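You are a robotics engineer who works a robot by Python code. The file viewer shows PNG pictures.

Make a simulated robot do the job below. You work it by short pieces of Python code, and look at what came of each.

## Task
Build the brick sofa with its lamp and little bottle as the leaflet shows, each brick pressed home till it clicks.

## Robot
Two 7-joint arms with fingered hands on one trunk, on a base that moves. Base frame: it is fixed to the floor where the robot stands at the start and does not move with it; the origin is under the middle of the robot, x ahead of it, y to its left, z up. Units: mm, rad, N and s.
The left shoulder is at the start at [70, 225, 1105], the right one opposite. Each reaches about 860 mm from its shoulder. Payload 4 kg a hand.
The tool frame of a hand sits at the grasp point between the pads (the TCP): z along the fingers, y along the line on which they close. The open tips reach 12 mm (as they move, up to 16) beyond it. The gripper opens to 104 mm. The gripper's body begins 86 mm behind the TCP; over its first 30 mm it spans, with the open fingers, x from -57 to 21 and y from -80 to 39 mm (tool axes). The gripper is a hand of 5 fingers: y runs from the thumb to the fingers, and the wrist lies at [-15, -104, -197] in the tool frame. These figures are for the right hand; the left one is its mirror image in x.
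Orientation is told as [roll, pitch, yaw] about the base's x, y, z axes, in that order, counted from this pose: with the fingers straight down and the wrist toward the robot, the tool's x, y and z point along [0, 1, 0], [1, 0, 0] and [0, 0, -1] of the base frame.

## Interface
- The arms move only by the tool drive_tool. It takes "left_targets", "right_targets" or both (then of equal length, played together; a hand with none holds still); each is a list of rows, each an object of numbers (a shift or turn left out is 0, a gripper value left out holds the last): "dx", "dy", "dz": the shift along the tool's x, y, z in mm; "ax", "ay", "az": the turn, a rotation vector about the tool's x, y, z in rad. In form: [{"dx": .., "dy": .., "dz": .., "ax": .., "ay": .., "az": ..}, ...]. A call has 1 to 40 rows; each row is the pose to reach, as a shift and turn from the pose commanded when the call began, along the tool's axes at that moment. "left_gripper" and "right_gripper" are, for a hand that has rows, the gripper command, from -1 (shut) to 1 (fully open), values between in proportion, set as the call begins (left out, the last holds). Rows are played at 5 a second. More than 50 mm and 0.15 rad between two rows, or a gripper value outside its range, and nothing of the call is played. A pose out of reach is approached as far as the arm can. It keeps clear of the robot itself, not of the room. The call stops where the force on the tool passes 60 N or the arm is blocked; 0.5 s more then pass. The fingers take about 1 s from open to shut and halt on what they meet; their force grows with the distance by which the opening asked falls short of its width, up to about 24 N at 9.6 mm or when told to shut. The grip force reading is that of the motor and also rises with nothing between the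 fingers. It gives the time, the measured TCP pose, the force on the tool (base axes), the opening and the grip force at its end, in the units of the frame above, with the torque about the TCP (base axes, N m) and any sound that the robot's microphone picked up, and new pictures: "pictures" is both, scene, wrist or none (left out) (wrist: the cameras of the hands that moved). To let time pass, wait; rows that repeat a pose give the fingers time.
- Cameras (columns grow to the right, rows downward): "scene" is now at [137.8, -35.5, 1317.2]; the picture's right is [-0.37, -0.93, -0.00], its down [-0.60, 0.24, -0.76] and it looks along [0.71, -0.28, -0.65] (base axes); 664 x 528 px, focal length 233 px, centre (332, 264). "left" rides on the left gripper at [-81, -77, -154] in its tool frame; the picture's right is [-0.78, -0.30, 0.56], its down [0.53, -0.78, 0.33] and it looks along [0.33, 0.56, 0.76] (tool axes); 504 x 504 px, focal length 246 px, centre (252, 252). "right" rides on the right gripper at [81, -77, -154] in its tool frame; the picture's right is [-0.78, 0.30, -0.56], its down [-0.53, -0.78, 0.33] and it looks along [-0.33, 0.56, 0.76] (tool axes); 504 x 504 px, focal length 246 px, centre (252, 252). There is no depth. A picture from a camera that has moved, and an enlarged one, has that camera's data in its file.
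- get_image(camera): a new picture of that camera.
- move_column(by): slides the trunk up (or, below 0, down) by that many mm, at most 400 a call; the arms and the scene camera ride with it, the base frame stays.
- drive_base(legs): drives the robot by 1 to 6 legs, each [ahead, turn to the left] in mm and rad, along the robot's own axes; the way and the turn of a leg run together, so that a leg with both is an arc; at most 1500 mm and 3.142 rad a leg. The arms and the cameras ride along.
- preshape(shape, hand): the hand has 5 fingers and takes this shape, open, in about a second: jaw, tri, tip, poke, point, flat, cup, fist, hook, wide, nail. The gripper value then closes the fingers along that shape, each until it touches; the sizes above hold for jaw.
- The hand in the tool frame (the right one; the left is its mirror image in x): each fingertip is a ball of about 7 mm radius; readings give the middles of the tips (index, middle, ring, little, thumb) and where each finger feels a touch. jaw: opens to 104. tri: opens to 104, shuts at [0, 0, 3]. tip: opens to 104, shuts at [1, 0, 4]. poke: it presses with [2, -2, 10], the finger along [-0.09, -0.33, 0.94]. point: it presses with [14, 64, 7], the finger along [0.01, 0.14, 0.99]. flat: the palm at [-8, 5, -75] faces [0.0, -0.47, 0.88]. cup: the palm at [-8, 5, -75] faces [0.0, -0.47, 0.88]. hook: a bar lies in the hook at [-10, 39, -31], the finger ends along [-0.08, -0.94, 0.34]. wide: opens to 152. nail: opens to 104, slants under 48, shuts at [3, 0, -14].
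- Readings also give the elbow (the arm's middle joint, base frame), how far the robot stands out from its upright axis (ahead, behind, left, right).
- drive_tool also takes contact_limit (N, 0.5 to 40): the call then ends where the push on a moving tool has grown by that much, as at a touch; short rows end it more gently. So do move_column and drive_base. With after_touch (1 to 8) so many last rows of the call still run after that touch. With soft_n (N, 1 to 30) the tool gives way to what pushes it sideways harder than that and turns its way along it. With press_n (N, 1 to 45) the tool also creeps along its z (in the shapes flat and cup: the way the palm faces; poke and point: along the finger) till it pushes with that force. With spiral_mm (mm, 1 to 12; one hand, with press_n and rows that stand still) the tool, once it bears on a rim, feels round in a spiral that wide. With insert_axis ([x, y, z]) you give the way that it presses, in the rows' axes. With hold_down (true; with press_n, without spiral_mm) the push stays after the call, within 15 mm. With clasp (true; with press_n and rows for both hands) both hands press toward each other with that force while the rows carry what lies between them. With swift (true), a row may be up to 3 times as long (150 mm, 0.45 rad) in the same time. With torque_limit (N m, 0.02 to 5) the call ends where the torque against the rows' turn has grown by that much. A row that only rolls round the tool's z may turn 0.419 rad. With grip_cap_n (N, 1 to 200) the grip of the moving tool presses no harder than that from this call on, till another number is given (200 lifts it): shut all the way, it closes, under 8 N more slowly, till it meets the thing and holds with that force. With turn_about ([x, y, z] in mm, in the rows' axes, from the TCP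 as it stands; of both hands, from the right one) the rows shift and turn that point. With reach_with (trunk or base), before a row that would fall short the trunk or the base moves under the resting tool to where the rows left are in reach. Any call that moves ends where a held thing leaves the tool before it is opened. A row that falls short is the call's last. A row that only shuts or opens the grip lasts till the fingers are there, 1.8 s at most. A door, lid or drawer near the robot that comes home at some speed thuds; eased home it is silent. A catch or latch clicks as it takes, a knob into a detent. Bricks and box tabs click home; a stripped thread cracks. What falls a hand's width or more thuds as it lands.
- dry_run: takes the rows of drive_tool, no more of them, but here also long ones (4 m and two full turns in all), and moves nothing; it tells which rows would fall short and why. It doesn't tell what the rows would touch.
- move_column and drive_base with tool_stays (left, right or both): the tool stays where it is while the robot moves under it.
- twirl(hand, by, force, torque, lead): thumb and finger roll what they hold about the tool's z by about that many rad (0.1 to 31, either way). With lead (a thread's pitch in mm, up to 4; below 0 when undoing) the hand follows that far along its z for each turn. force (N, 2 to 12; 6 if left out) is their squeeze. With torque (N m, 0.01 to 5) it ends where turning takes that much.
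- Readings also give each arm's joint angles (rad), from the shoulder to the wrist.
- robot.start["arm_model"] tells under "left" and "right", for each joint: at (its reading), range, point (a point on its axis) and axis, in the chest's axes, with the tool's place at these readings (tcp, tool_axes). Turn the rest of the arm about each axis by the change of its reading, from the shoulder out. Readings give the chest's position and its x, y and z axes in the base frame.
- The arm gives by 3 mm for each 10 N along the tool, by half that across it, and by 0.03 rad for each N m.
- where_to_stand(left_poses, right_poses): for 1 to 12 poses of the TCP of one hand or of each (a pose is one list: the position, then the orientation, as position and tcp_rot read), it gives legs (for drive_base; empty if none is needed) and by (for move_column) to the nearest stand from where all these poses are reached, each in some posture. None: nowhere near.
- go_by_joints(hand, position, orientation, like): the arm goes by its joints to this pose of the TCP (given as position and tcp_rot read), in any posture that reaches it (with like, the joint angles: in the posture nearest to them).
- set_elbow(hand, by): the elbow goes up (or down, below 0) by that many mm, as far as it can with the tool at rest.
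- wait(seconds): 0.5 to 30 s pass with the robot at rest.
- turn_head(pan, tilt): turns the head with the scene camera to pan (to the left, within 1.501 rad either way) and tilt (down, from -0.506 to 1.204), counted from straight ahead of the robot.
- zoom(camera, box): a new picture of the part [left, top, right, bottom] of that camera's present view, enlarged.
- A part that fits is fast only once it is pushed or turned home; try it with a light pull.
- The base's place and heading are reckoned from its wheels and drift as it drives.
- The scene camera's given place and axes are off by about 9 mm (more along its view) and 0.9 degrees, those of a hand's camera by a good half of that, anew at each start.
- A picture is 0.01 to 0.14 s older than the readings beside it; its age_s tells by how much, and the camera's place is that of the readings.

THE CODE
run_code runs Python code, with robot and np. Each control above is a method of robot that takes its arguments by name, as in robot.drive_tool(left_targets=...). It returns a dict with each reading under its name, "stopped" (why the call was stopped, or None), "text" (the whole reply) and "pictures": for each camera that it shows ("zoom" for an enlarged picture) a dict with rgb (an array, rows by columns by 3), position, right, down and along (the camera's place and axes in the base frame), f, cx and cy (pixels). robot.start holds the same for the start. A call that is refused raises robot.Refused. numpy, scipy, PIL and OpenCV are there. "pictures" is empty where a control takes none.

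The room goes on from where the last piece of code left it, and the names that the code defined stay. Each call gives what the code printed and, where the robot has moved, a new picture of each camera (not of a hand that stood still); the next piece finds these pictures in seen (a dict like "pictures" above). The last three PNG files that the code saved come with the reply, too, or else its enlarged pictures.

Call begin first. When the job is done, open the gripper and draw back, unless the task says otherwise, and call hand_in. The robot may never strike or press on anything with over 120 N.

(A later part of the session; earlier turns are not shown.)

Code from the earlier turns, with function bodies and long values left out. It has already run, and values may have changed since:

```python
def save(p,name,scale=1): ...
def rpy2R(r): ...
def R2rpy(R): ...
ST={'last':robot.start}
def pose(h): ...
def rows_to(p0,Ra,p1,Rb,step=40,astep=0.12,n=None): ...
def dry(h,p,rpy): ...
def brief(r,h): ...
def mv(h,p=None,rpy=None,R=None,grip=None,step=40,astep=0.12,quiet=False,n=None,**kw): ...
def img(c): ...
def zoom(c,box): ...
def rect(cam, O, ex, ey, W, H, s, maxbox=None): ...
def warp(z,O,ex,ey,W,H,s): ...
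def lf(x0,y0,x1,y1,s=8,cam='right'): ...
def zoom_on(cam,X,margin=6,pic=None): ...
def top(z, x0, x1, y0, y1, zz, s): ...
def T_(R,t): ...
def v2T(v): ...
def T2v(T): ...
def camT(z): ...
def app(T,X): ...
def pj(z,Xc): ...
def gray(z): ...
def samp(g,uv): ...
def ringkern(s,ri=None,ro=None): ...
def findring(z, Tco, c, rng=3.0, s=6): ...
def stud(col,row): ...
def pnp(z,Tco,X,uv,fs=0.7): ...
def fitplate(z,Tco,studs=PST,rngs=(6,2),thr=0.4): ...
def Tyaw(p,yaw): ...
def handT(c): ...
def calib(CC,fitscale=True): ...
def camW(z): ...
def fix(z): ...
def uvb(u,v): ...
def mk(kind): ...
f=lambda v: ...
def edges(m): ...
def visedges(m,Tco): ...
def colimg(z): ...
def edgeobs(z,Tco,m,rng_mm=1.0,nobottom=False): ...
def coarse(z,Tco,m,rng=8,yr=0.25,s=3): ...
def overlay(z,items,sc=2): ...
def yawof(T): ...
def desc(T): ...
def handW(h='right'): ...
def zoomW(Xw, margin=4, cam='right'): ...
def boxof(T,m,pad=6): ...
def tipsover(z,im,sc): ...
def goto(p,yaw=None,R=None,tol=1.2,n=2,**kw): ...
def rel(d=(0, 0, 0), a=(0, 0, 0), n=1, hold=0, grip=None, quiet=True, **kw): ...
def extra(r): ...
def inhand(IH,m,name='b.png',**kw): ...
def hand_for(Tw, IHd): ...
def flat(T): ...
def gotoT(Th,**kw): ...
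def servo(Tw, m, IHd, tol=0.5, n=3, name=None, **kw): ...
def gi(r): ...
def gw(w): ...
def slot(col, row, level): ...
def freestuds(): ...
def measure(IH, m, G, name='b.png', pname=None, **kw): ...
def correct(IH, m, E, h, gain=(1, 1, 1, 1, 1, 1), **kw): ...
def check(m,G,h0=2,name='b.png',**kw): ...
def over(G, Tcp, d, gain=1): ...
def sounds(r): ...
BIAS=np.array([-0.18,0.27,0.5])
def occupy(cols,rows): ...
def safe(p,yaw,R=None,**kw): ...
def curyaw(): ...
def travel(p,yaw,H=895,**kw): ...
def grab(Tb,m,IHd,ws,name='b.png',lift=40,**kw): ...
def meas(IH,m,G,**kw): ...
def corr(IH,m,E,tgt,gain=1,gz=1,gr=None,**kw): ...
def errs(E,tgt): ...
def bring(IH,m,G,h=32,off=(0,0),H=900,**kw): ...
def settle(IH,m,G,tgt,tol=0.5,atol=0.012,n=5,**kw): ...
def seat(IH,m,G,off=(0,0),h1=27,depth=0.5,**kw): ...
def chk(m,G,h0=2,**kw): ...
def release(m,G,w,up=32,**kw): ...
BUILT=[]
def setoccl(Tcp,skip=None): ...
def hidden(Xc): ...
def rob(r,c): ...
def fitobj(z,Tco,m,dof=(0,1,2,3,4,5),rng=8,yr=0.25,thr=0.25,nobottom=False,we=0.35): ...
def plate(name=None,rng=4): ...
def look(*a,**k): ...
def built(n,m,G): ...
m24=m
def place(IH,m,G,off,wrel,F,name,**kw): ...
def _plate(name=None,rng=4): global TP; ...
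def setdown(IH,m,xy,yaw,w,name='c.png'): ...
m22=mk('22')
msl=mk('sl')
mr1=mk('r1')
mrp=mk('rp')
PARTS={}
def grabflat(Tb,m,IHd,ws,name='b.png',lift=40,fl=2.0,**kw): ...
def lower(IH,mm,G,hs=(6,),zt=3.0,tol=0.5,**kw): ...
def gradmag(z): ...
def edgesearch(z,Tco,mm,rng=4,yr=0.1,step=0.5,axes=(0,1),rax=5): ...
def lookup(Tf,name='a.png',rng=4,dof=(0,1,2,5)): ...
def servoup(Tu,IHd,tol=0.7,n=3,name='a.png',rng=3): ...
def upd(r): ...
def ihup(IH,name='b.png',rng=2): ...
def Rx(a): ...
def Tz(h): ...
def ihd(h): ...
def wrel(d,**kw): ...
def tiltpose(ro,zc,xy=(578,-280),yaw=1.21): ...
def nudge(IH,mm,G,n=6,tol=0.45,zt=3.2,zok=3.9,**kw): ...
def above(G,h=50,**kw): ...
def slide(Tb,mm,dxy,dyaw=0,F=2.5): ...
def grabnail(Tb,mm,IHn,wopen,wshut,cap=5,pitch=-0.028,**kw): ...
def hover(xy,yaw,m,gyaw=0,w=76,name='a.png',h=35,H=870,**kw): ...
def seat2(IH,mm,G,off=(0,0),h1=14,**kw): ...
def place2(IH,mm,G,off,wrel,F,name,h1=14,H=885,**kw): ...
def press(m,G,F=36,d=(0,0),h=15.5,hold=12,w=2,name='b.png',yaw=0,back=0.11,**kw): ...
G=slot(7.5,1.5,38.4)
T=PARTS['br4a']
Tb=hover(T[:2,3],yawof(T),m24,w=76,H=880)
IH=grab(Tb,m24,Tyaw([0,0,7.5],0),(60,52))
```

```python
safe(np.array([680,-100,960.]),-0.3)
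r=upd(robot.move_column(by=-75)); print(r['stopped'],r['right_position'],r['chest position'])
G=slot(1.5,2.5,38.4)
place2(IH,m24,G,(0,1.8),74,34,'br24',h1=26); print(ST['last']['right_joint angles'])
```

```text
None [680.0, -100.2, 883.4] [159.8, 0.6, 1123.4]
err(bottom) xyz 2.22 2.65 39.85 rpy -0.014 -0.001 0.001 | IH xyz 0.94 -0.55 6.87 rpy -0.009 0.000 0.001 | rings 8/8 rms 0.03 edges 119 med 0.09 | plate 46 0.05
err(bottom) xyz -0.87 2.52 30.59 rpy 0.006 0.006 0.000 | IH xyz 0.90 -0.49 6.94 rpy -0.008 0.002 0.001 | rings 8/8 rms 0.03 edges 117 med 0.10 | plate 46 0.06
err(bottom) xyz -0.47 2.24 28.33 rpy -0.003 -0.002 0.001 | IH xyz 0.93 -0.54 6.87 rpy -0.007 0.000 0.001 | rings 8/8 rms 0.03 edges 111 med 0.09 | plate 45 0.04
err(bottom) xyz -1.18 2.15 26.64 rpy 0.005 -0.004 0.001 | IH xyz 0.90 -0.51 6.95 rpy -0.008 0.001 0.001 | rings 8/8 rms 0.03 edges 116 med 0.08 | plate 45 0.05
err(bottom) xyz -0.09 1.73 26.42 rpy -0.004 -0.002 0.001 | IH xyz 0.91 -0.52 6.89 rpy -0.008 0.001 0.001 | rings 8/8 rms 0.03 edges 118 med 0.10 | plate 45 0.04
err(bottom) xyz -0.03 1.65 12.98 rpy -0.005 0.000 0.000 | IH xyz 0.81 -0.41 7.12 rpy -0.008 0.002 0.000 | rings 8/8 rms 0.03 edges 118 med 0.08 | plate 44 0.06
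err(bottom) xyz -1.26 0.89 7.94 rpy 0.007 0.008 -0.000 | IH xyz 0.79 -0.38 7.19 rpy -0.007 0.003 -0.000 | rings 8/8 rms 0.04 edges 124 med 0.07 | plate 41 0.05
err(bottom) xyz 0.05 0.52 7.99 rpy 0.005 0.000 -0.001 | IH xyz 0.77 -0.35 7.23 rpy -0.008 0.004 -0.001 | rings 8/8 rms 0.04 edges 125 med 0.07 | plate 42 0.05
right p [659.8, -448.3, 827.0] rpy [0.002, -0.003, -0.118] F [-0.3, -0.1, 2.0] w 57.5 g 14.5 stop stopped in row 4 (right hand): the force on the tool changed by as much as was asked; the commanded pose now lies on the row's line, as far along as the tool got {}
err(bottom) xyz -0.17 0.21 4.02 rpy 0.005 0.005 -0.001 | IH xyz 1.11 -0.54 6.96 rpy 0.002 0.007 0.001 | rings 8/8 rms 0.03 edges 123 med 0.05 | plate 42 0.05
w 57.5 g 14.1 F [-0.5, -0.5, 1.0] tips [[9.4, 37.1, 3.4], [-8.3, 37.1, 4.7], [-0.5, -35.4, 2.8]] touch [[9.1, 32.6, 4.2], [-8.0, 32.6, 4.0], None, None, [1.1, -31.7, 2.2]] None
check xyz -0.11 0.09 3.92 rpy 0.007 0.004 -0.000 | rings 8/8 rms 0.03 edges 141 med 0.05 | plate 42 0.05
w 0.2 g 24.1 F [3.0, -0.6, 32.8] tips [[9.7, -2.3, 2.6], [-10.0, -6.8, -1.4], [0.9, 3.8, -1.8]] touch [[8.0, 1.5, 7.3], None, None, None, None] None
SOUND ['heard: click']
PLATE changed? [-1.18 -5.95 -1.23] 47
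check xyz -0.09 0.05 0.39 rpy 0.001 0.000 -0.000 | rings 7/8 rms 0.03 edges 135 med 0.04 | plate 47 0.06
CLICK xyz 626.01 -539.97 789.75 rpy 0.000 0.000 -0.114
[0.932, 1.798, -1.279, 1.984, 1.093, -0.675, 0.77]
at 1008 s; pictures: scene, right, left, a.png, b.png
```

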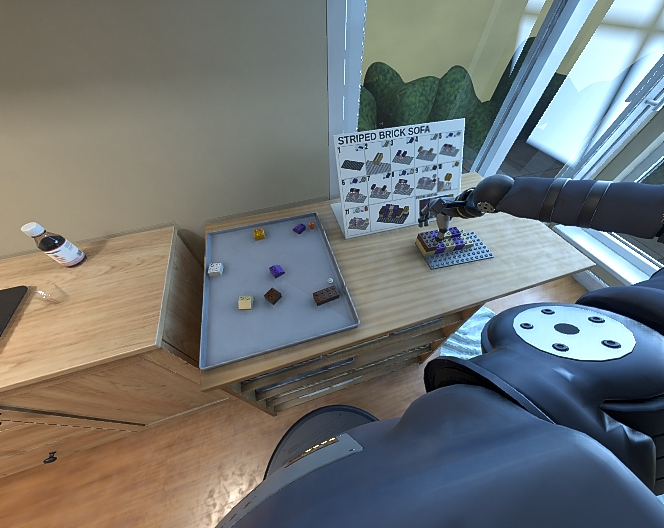

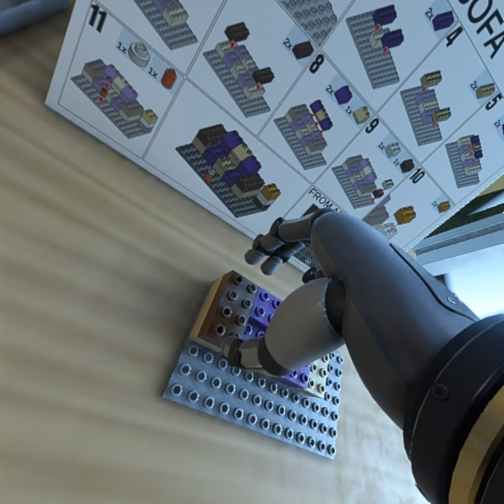

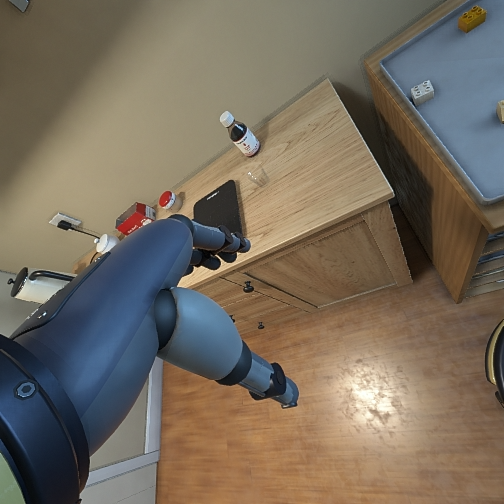

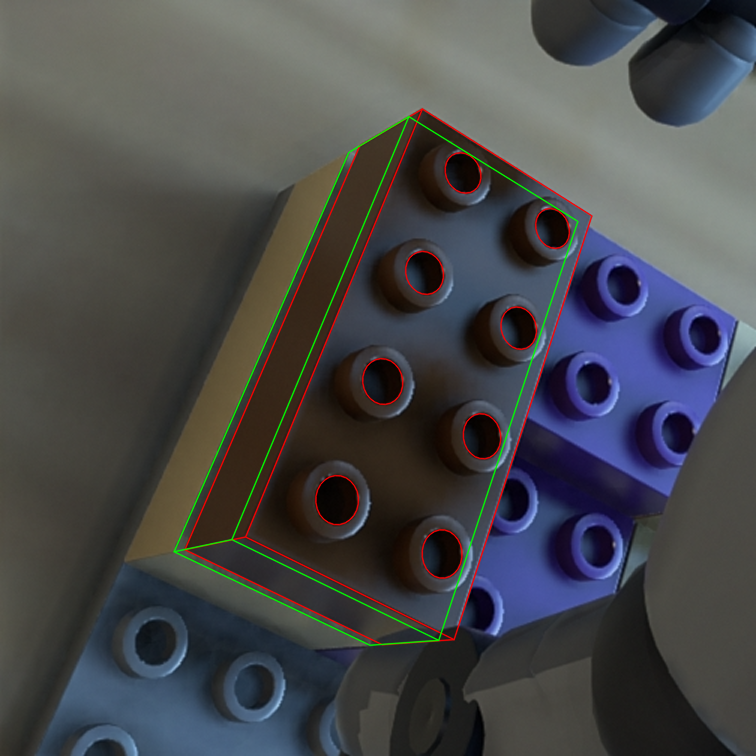

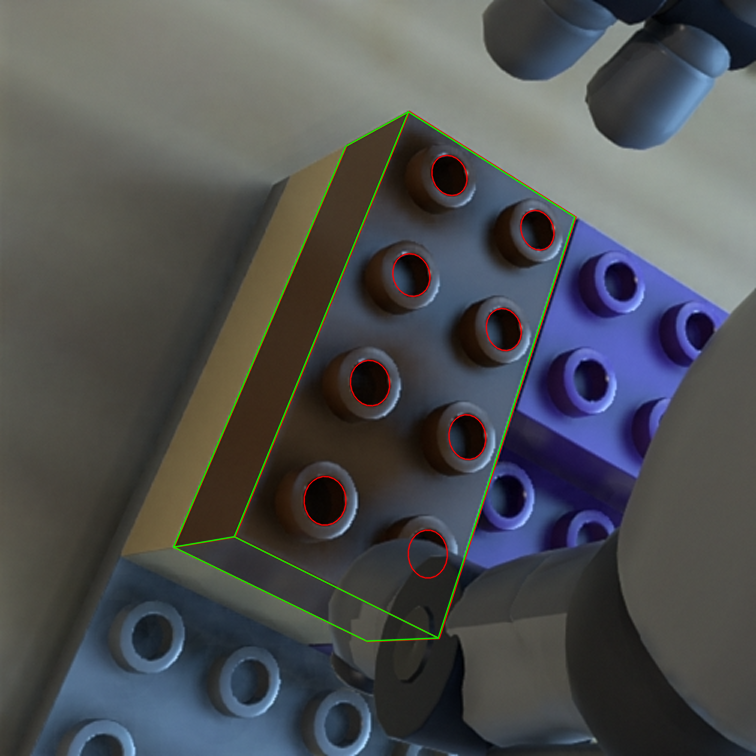

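```python
T=PARTS['br4b']
Tb=hover(T[:2,3],yawof(T),m24,w=72,H=880); print(ST['last']['right_joint angles'])
IH=grab(Tb,m24,Tyaw([-1.5,0,7.0],0),(60,52))
```

```text
look xyz 594.37 -109.48 806.46 rpy -0.005 -0.004 1.641 rings 8/8 rms 0.03 edges 129 med 0.03
[0.979, 1.121, -1.157, 2.066, 1.691, -1.054, -0.698]
look xyz 593.78 -111.56 807.29 rpy -0.004 -0.001 1.640 rings 8/8 rms 0.05 edges 115 med 0.03
  off [2.07 1.42 0.75] 0.004
look xyz 593.45 -110.01 808.51 rpy -0.004 0.000 1.642 rings 8/8 rms 0.04 edges 114 med 0.03
  off [-0.36 -0.23 -0.5 ] 0.003
look xyz 593.29 -110.99 807.03 rpy -0.007 0.000 1.640 rings 7/8 rms 0.06 edges 116 med 0.04
  off [-0.62 -1.57 -0.09] 0.003
look xyz 594.13 -110.06 808.11 rpy -0.005 -0.001 1.640 rings 7/8 rms 0.05 edges 118 med 0.03
  off [0.05 0.38 0.09] -0.004
w 56.5 g 11.9 F [-0.9, -0.1, 0.3] tips [[8.9, 35.5, 4.1], [-9.5, 36.6, 3.7], [0.0, -37.2, 3.0]] touch [[8.7, 31.9, 3.4], [-8.6, 32.1, 3.8], None, None, [-0.6, -32.1, 3.6]] None
w 57.0 g 12.6 F [0.7, 0.0, -0.1] tips [[8.9, 35.5, 4.1], [-9.5, 36.6, 3.7], [0.0, -37.2, 3.0]] touch [[9.2, 31.3, 3.6], [-8.5, 31.6, 4.3], None, None, [-0.1, -31.9, 3.8]] None
inhand xyz 0.02 -0.06 7.21 rpy 0.012 0.003 -0.006 rings 7/8 rms 0.06 edges 100 med 0.06
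at 1023 s; pictures: scene, right, a.png, b.png
```

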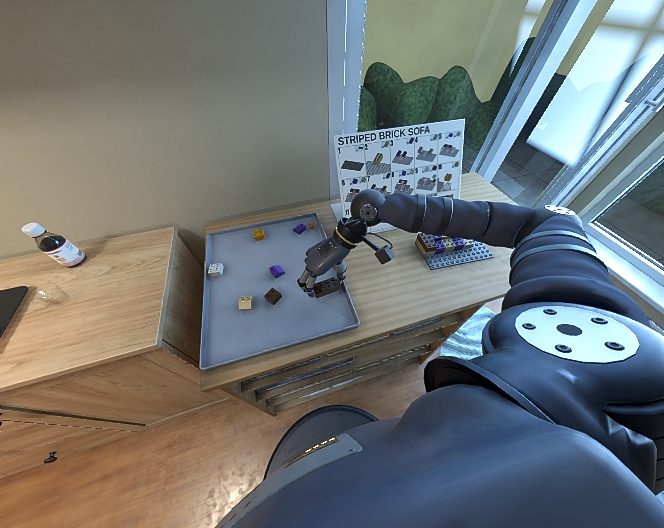

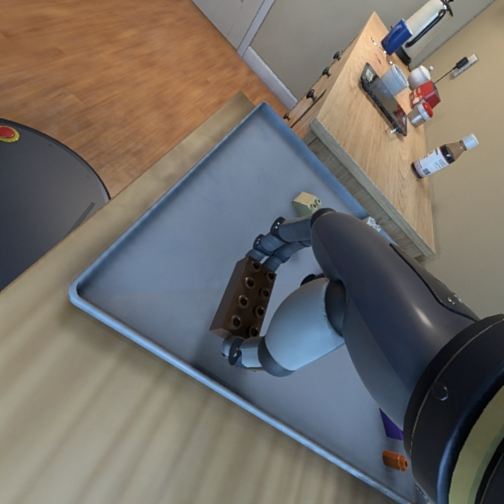

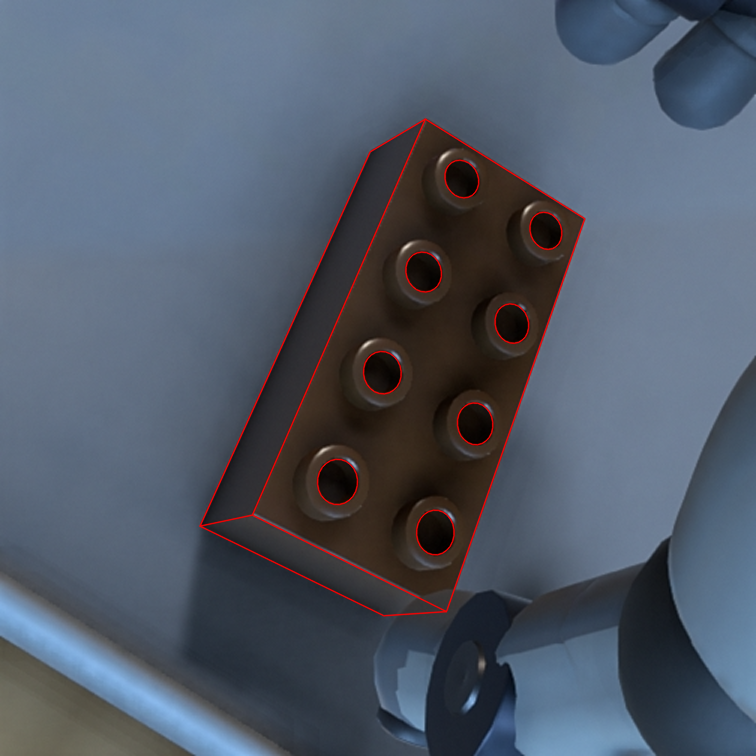

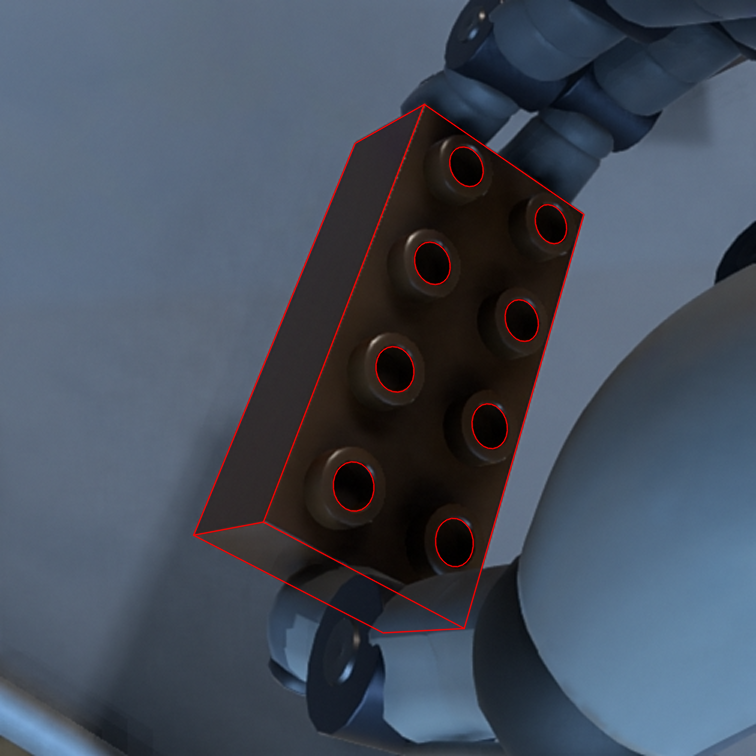

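```python
import inspect
r=robot.get_image(camera='right')
print(r['text'][:1500])
print(desc(IH))
from PIL import Image
Image.fromarray(r['pictures']['right']['rgb']).save('/tmp/a.png')
r=robot.get_image(camera='scene')
Image.fromarray(r['pictures']['scene']['rgb']).save('/tmp/b.png')
```

```text
taken
xyz 0.02 -0.06 7.21 rpy 0.012 0.003 -0.006
at 1023 s; pictures: a.png, b.png
```

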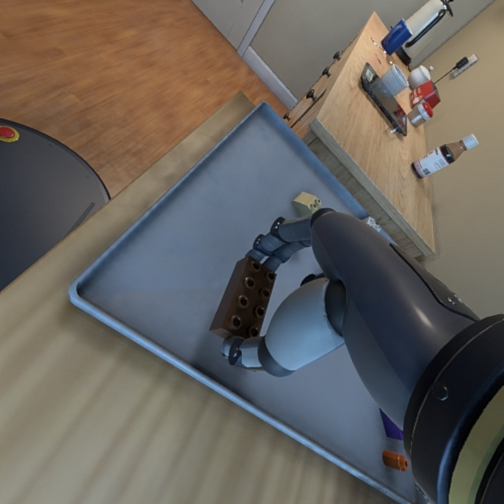

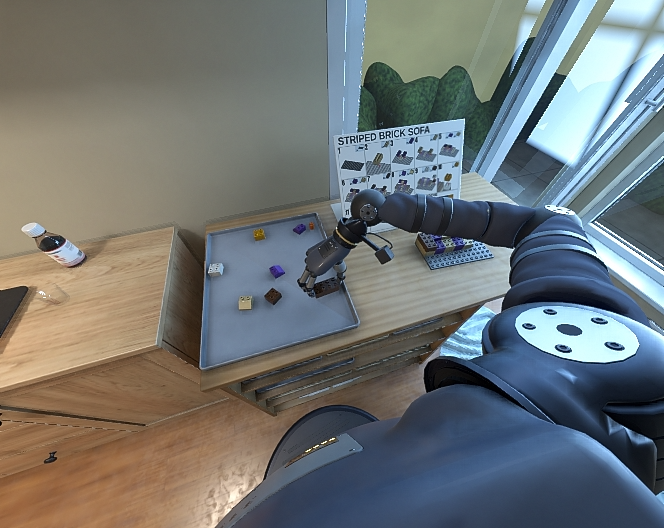

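```python
import types
names=[k for k,v in globals().items() if isinstance(v,types.FunctionType)]
src={}
for k in names:
    try:
        f=globals()[k]
        if f.__module__!=place2.__module__: continue
        src[k]=inspect.getsource(f)
    except Exception as e: pass
ks=list(src); i=ks.index('seat')
txt=''.join(src[k] for k in ks[:i]); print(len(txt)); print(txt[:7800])
```

```text
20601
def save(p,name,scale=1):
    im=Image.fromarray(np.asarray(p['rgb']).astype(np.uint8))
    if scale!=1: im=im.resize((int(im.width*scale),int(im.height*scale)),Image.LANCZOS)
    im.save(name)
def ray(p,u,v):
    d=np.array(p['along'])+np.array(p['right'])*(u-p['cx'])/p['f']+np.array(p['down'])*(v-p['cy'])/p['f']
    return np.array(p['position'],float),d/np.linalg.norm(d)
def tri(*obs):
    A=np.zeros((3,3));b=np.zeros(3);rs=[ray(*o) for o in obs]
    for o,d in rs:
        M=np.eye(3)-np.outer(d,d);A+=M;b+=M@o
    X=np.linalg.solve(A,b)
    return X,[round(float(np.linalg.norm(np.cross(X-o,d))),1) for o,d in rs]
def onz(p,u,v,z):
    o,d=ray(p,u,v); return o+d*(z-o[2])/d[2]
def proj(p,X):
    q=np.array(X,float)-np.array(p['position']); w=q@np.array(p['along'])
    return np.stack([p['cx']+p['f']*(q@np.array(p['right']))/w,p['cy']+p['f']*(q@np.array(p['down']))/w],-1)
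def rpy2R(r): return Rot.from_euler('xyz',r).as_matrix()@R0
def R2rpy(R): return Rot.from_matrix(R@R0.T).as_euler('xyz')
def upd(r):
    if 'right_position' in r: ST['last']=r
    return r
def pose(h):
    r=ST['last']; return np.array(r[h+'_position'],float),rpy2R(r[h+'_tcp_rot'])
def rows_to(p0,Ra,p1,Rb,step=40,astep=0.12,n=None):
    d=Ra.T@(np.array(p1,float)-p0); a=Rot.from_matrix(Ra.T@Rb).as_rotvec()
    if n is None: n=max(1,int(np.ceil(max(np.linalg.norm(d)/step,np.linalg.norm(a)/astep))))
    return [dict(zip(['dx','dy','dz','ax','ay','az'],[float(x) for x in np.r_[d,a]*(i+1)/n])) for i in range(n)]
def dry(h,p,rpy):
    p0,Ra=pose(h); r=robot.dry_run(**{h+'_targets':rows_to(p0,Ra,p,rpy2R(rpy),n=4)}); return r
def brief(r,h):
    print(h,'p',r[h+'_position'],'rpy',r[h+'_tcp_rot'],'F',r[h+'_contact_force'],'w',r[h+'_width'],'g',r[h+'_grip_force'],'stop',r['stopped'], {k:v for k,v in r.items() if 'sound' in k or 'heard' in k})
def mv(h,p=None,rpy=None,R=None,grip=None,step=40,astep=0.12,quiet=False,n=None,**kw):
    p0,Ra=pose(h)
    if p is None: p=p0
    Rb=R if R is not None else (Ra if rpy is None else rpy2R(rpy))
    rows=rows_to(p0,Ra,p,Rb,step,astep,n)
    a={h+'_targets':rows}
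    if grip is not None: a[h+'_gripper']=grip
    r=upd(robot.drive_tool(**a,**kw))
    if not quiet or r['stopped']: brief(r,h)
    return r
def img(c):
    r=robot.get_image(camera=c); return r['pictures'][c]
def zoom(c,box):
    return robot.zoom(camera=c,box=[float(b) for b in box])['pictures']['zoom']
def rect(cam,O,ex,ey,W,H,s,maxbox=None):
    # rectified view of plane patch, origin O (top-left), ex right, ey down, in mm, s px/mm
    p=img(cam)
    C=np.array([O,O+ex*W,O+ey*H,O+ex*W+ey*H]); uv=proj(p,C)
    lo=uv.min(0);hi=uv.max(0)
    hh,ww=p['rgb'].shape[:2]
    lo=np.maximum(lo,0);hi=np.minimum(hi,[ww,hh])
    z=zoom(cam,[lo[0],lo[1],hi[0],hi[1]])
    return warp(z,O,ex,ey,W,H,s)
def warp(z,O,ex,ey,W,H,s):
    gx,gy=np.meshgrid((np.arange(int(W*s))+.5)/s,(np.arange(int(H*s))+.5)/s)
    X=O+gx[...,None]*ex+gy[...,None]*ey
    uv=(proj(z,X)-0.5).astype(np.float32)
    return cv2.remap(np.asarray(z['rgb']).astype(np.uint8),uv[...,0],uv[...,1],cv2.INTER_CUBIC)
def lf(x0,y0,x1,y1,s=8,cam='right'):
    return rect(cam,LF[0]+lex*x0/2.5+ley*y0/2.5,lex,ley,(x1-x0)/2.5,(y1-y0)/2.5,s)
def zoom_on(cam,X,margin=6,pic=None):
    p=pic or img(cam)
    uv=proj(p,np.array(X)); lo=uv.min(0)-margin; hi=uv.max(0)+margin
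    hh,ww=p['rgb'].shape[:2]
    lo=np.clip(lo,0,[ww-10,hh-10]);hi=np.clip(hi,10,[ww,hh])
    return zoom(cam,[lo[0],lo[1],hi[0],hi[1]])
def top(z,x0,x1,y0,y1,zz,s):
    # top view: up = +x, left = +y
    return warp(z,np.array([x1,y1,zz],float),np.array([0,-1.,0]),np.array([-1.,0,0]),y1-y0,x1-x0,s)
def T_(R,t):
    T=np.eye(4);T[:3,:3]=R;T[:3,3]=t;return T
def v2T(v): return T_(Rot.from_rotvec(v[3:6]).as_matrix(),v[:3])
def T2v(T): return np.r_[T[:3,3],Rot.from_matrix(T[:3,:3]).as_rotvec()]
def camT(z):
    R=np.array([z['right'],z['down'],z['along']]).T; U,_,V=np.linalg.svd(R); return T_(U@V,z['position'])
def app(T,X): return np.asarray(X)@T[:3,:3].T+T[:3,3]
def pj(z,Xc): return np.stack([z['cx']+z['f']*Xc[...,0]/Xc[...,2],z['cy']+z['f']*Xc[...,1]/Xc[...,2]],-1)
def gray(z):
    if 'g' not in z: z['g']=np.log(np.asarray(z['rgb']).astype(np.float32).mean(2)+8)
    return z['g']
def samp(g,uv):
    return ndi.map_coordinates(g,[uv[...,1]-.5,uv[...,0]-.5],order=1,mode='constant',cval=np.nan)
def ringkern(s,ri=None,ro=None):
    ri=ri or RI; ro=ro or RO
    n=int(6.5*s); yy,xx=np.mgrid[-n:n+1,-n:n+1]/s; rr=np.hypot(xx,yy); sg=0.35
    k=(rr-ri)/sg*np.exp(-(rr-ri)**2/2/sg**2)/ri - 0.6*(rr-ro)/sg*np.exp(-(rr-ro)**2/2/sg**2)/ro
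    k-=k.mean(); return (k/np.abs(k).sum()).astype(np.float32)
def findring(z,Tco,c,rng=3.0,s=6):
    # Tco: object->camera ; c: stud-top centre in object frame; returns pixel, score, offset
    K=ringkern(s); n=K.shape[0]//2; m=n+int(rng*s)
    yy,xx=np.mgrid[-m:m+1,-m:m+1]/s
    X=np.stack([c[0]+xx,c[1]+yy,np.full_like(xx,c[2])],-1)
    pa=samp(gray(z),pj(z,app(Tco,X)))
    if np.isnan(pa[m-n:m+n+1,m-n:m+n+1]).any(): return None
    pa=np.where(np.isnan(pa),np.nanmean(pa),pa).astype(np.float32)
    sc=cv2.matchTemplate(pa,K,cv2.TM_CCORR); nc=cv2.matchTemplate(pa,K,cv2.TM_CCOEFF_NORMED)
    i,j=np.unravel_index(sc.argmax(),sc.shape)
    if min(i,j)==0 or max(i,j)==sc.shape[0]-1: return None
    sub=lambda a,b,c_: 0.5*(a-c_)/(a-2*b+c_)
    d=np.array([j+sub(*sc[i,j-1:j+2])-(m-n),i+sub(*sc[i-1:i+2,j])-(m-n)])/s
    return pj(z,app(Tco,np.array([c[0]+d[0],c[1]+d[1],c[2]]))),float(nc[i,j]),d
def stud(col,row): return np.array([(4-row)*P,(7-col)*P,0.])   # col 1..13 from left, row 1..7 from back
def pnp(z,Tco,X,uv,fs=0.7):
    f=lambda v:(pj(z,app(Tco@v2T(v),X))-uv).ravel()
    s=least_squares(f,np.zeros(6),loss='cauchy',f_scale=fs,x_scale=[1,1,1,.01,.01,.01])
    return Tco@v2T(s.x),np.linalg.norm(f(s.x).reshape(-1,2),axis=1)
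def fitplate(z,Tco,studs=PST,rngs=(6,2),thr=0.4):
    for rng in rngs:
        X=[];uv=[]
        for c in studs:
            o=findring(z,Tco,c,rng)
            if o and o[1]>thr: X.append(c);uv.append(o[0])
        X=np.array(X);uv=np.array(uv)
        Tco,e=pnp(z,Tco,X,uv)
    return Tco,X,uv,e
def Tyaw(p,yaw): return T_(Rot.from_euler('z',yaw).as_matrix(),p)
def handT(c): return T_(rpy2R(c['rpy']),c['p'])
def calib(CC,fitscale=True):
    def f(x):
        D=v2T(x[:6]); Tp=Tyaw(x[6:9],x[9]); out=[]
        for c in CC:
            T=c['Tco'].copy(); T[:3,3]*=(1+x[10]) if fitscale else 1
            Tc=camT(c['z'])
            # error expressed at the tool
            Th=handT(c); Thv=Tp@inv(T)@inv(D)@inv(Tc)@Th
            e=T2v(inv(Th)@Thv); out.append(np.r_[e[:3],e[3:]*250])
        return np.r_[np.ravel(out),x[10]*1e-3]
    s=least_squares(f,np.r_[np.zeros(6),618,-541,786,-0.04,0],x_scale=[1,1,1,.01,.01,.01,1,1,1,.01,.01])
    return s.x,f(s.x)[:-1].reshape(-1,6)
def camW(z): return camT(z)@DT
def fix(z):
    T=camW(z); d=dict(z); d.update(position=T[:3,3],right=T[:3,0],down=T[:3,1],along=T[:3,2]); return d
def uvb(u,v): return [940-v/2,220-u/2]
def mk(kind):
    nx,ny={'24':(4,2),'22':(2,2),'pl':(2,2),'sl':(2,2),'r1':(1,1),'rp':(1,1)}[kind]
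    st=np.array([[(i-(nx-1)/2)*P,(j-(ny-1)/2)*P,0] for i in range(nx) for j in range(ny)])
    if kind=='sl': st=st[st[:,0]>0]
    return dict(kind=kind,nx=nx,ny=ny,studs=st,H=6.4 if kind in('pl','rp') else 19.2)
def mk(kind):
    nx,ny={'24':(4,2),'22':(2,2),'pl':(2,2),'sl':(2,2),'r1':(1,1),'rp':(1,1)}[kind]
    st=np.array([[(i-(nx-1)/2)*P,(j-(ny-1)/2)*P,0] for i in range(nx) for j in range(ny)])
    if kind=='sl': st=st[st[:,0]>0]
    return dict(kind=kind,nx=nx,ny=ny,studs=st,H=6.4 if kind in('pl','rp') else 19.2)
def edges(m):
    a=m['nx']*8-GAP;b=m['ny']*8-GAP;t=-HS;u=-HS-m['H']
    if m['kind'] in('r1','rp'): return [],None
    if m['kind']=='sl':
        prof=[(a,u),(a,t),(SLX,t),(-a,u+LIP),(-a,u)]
at 1023 s; pictures: none, as the robot has not moved
```

```python
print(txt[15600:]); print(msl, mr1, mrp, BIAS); print([(n,desc(g)) for n,m,g in BUILT])
```

```text
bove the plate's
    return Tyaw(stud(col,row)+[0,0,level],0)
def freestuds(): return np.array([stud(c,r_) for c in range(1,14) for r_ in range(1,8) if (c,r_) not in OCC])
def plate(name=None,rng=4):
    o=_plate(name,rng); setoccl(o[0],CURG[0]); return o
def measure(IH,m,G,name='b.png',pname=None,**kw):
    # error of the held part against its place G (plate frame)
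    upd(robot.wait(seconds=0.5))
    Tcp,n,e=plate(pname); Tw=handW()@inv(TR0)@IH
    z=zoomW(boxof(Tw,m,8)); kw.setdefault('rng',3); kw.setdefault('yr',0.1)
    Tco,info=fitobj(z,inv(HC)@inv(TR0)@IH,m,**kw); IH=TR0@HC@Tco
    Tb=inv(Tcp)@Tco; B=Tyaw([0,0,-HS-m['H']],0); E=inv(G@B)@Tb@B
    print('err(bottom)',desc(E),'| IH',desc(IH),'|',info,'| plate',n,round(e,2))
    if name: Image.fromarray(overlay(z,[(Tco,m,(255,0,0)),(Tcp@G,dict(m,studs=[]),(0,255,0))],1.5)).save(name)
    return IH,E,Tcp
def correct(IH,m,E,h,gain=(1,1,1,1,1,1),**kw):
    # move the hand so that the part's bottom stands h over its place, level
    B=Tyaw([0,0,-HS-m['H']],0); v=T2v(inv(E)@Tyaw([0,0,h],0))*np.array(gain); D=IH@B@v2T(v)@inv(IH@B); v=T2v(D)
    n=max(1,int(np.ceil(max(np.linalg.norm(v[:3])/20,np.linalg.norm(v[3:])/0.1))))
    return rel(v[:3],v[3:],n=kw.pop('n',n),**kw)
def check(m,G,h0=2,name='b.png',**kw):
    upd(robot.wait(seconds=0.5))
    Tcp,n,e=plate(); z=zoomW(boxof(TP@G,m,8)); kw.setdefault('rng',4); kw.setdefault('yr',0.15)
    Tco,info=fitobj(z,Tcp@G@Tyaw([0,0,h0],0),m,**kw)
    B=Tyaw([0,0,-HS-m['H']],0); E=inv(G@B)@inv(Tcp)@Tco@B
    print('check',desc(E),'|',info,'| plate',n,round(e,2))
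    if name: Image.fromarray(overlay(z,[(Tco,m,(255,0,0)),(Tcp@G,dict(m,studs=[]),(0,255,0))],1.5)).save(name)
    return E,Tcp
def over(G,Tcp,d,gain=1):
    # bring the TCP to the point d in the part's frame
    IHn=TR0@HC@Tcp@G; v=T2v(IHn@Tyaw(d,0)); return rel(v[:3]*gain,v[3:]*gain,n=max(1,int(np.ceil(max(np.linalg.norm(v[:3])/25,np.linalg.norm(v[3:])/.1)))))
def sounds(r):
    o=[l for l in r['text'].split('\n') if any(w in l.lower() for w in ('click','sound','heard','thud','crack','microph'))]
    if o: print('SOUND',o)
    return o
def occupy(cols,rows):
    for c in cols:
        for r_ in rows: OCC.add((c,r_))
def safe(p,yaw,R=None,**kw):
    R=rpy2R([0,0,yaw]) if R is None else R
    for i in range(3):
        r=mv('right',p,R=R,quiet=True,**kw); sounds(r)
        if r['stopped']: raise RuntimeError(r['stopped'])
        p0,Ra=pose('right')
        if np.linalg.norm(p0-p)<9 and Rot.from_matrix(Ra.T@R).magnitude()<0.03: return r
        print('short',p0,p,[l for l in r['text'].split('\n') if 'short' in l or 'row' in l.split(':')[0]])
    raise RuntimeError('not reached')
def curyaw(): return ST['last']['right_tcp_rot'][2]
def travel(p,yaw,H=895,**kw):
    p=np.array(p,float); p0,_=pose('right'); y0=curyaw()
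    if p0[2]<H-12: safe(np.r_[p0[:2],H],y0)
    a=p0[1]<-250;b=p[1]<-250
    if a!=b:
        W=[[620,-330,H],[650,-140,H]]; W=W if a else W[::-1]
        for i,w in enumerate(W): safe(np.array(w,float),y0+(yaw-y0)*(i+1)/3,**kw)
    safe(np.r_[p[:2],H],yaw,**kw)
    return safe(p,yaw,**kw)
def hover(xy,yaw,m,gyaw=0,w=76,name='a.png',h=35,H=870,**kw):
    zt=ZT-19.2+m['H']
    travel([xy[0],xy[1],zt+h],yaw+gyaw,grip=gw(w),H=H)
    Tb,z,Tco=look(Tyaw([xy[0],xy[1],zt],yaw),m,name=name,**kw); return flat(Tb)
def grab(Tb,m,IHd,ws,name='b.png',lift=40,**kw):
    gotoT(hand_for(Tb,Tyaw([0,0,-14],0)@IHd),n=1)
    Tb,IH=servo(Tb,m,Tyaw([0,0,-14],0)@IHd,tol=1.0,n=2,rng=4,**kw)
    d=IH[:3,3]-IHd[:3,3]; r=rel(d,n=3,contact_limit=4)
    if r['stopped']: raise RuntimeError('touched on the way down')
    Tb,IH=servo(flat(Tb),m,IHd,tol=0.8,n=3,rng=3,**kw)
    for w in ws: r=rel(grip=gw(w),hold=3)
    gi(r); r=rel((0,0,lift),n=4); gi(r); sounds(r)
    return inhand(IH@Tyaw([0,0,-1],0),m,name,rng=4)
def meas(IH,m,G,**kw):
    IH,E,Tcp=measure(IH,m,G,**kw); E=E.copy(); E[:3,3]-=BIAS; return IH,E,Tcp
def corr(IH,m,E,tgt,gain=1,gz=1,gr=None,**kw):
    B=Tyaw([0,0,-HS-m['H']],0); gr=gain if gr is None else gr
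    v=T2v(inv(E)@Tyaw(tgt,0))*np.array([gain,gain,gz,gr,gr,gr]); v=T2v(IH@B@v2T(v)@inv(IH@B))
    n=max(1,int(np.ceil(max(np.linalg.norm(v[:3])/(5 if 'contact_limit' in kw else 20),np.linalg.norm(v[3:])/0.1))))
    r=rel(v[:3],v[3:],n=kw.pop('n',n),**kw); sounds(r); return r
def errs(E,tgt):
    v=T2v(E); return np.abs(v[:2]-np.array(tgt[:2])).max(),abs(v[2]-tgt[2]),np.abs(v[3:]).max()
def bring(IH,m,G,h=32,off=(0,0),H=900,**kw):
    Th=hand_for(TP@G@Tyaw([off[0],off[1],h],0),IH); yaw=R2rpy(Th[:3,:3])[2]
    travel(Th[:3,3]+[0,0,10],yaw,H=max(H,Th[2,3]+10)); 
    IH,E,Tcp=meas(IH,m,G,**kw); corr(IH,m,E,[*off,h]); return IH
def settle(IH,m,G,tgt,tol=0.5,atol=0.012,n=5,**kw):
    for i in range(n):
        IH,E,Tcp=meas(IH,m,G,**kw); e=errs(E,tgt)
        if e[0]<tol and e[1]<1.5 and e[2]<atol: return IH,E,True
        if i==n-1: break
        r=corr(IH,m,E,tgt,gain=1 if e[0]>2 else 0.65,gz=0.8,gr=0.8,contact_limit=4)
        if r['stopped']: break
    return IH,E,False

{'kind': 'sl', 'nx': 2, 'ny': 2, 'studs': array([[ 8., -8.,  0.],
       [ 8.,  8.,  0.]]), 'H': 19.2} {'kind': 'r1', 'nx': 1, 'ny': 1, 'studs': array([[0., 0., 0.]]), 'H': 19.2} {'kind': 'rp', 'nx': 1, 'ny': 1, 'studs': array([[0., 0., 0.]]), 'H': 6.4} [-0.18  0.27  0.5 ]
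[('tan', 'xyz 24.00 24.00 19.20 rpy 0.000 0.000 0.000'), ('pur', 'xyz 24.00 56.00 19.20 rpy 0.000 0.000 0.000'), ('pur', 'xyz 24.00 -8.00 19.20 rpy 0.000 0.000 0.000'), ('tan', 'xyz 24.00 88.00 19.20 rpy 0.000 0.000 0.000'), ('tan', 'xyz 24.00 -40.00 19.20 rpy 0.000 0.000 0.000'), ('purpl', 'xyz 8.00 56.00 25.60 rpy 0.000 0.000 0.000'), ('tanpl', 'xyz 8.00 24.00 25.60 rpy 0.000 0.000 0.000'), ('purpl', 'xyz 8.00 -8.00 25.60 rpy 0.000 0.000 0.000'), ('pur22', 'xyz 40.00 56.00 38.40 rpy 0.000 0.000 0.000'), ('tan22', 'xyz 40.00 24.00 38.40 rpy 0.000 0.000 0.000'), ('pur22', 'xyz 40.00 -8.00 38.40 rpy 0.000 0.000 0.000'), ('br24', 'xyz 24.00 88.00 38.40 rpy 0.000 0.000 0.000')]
at 1023 s; pictures: none, as the robot has not moved
```

```python
G=slot(9.5,2.5,38.4); place2(IH,m24,G,(0,-1.8),74,34,'br24',h1=26)
```

```text
err(bottom) xyz -0.28 -2.89 41.80 rpy -0.006 0.006 -0.004 | IH xyz 0.13 0.06 7.14 rpy -0.006 0.007 -0.007 | rings 8/8 rms 0.03 edges 124 med 0.07 | plate 36 0.06
err(bottom) xyz -0.91 -1.71 33.09 rpy 0.002 0.004 0.004 | IH xyz 0.09 0.11 7.22 rpy -0.006 0.008 -0.007 | rings 8/8 rms 0.03 edges 125 med 0.06 | plate 35 0.06
err(bottom) xyz 0.42 -0.73 28.96 rpy 0.001 0.004 0.004 | IH xyz 0.04 0.16 7.33 rpy -0.007 0.009 -0.008 | rings 8/8 rms 0.03 edges 125 med 0.07 | plate 36 0.07
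err(bottom) xyz -0.34 -1.13 26.89 rpy 0.016 -0.008 -0.014 | IH xyz -0.05 0.17 7.50 rpy 0.009 0.005 -0.017 | rings 8/8 rms 0.03 edges 124 med 0.07 | plate 35 0.08
err(bottom) xyz -0.07 -2.47 11.62 rpy 0.003 -0.004 0.003 | IH xyz -0.16 -0.03 7.60 rpy 0.013 0.005 -0.009 | rings 8/8 rms 0.04 edges 118 med 0.08 | plate 35 0.08
err(bottom) xyz -0.42 -0.08 7.18 rpy 0.003 0.007 0.003 | IH xyz -0.14 -0.05 7.52 rpy 0.011 0.004 -0.009 | rings 8/8 rms 0.03 edges 113 med 0.07 | plate 34 0.08
err(bottom) xyz -0.23 -0.05 4.07 rpy 0.005 0.007 0.003 | IH xyz -0.17 -0.02 7.61 rpy 0.012 0.006 -0.010 | rings 8/8 rms 0.04 edges 92 med 0.10 | plate 34 0.07
w 56.8 g 12.0 F [0.5, 0.0, -0.6] tips [[8.9, 35.5, 4.1], [-9.5, 36.6, 3.7], [0.0, -37.2, 3.0]] touch [[9.6, 31.5, 3.4], [-9.4, 31.6, 4.5], None, None, [-0.7, -31.6, 2.8]] None
check xyz 0.00 0.12 3.66 rpy 0.004 0.004 -0.000 | rings 8/8 rms 0.04 edges 106 med 0.08 | plate 38 0.06
w 0.0 g 4.9 F [0.4, -1.5, 33.6] tips [[8.6, -1.7, 2.7], [-9.2, -0.1, 2.2], [-0.7, -1.6, 1.0]] touch None None
SOUND ['heard: click']
check xyz -0.02 0.00 0.09 rpy -0.004 -0.000 -0.003 | rings 8/8 rms 0.03 edges 81 med 0.08 | plate 41 0.08
CLICK xyz 624.87 -538.42 789.41 rpy 0.000 0.000 -0.115
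at 1057 s; pictures: scene, right, a.png, b.png
```

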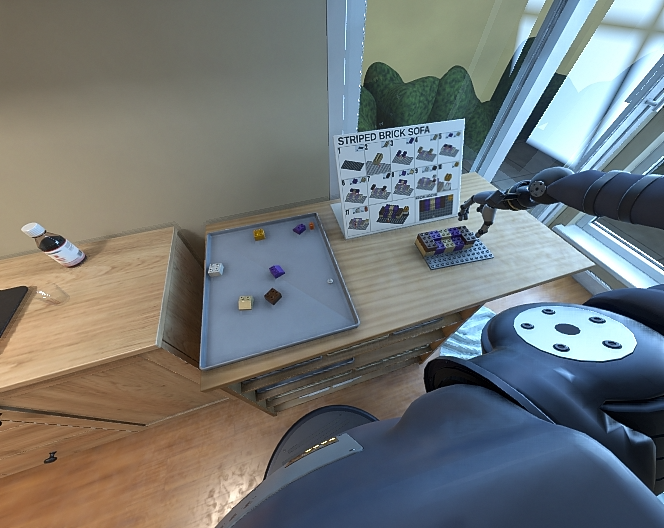

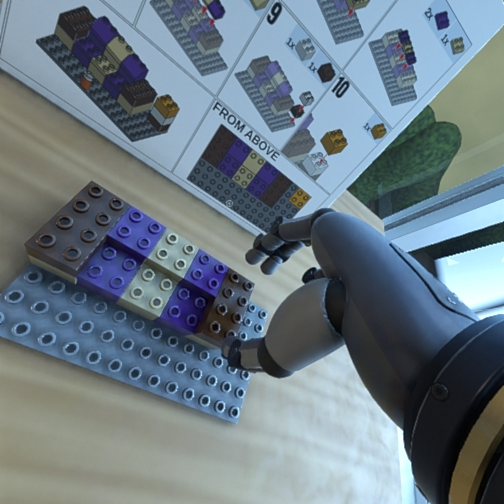

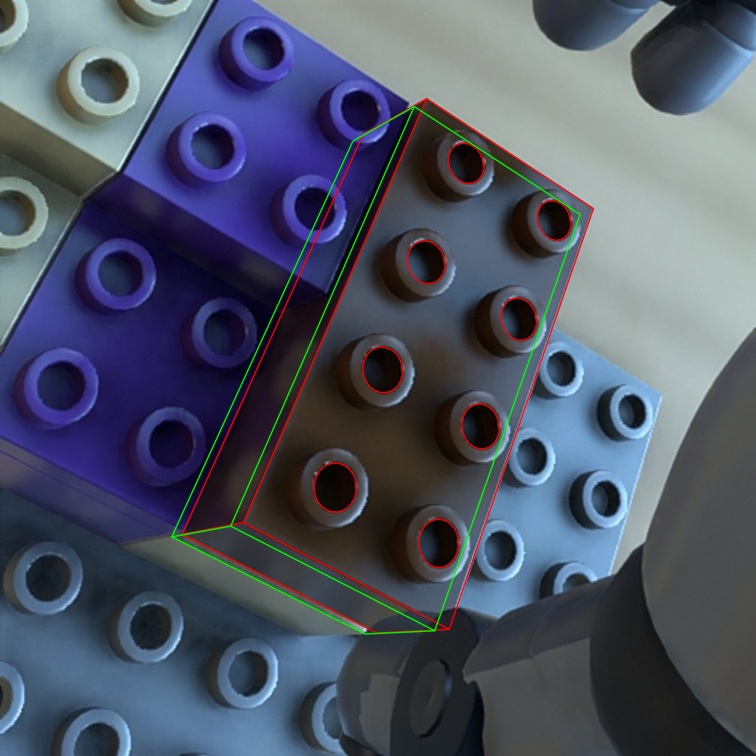

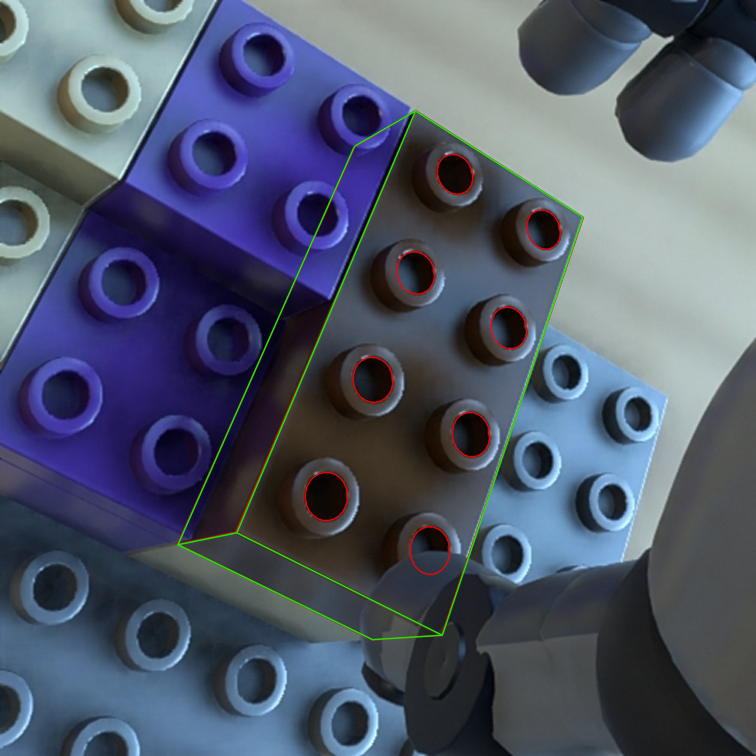

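```python
z=zoom('right',[20,0,190,150]); save(z,'a.png',1.6)
z=zoom('right',[170,90,340,250]); save(z,'b.png',1.6)
z=zoom('right',[340,0,470,130]); save(z,'c.png',1.6)
```

```text
at 1057 s; pictures: a.png, b.png, c.png
```

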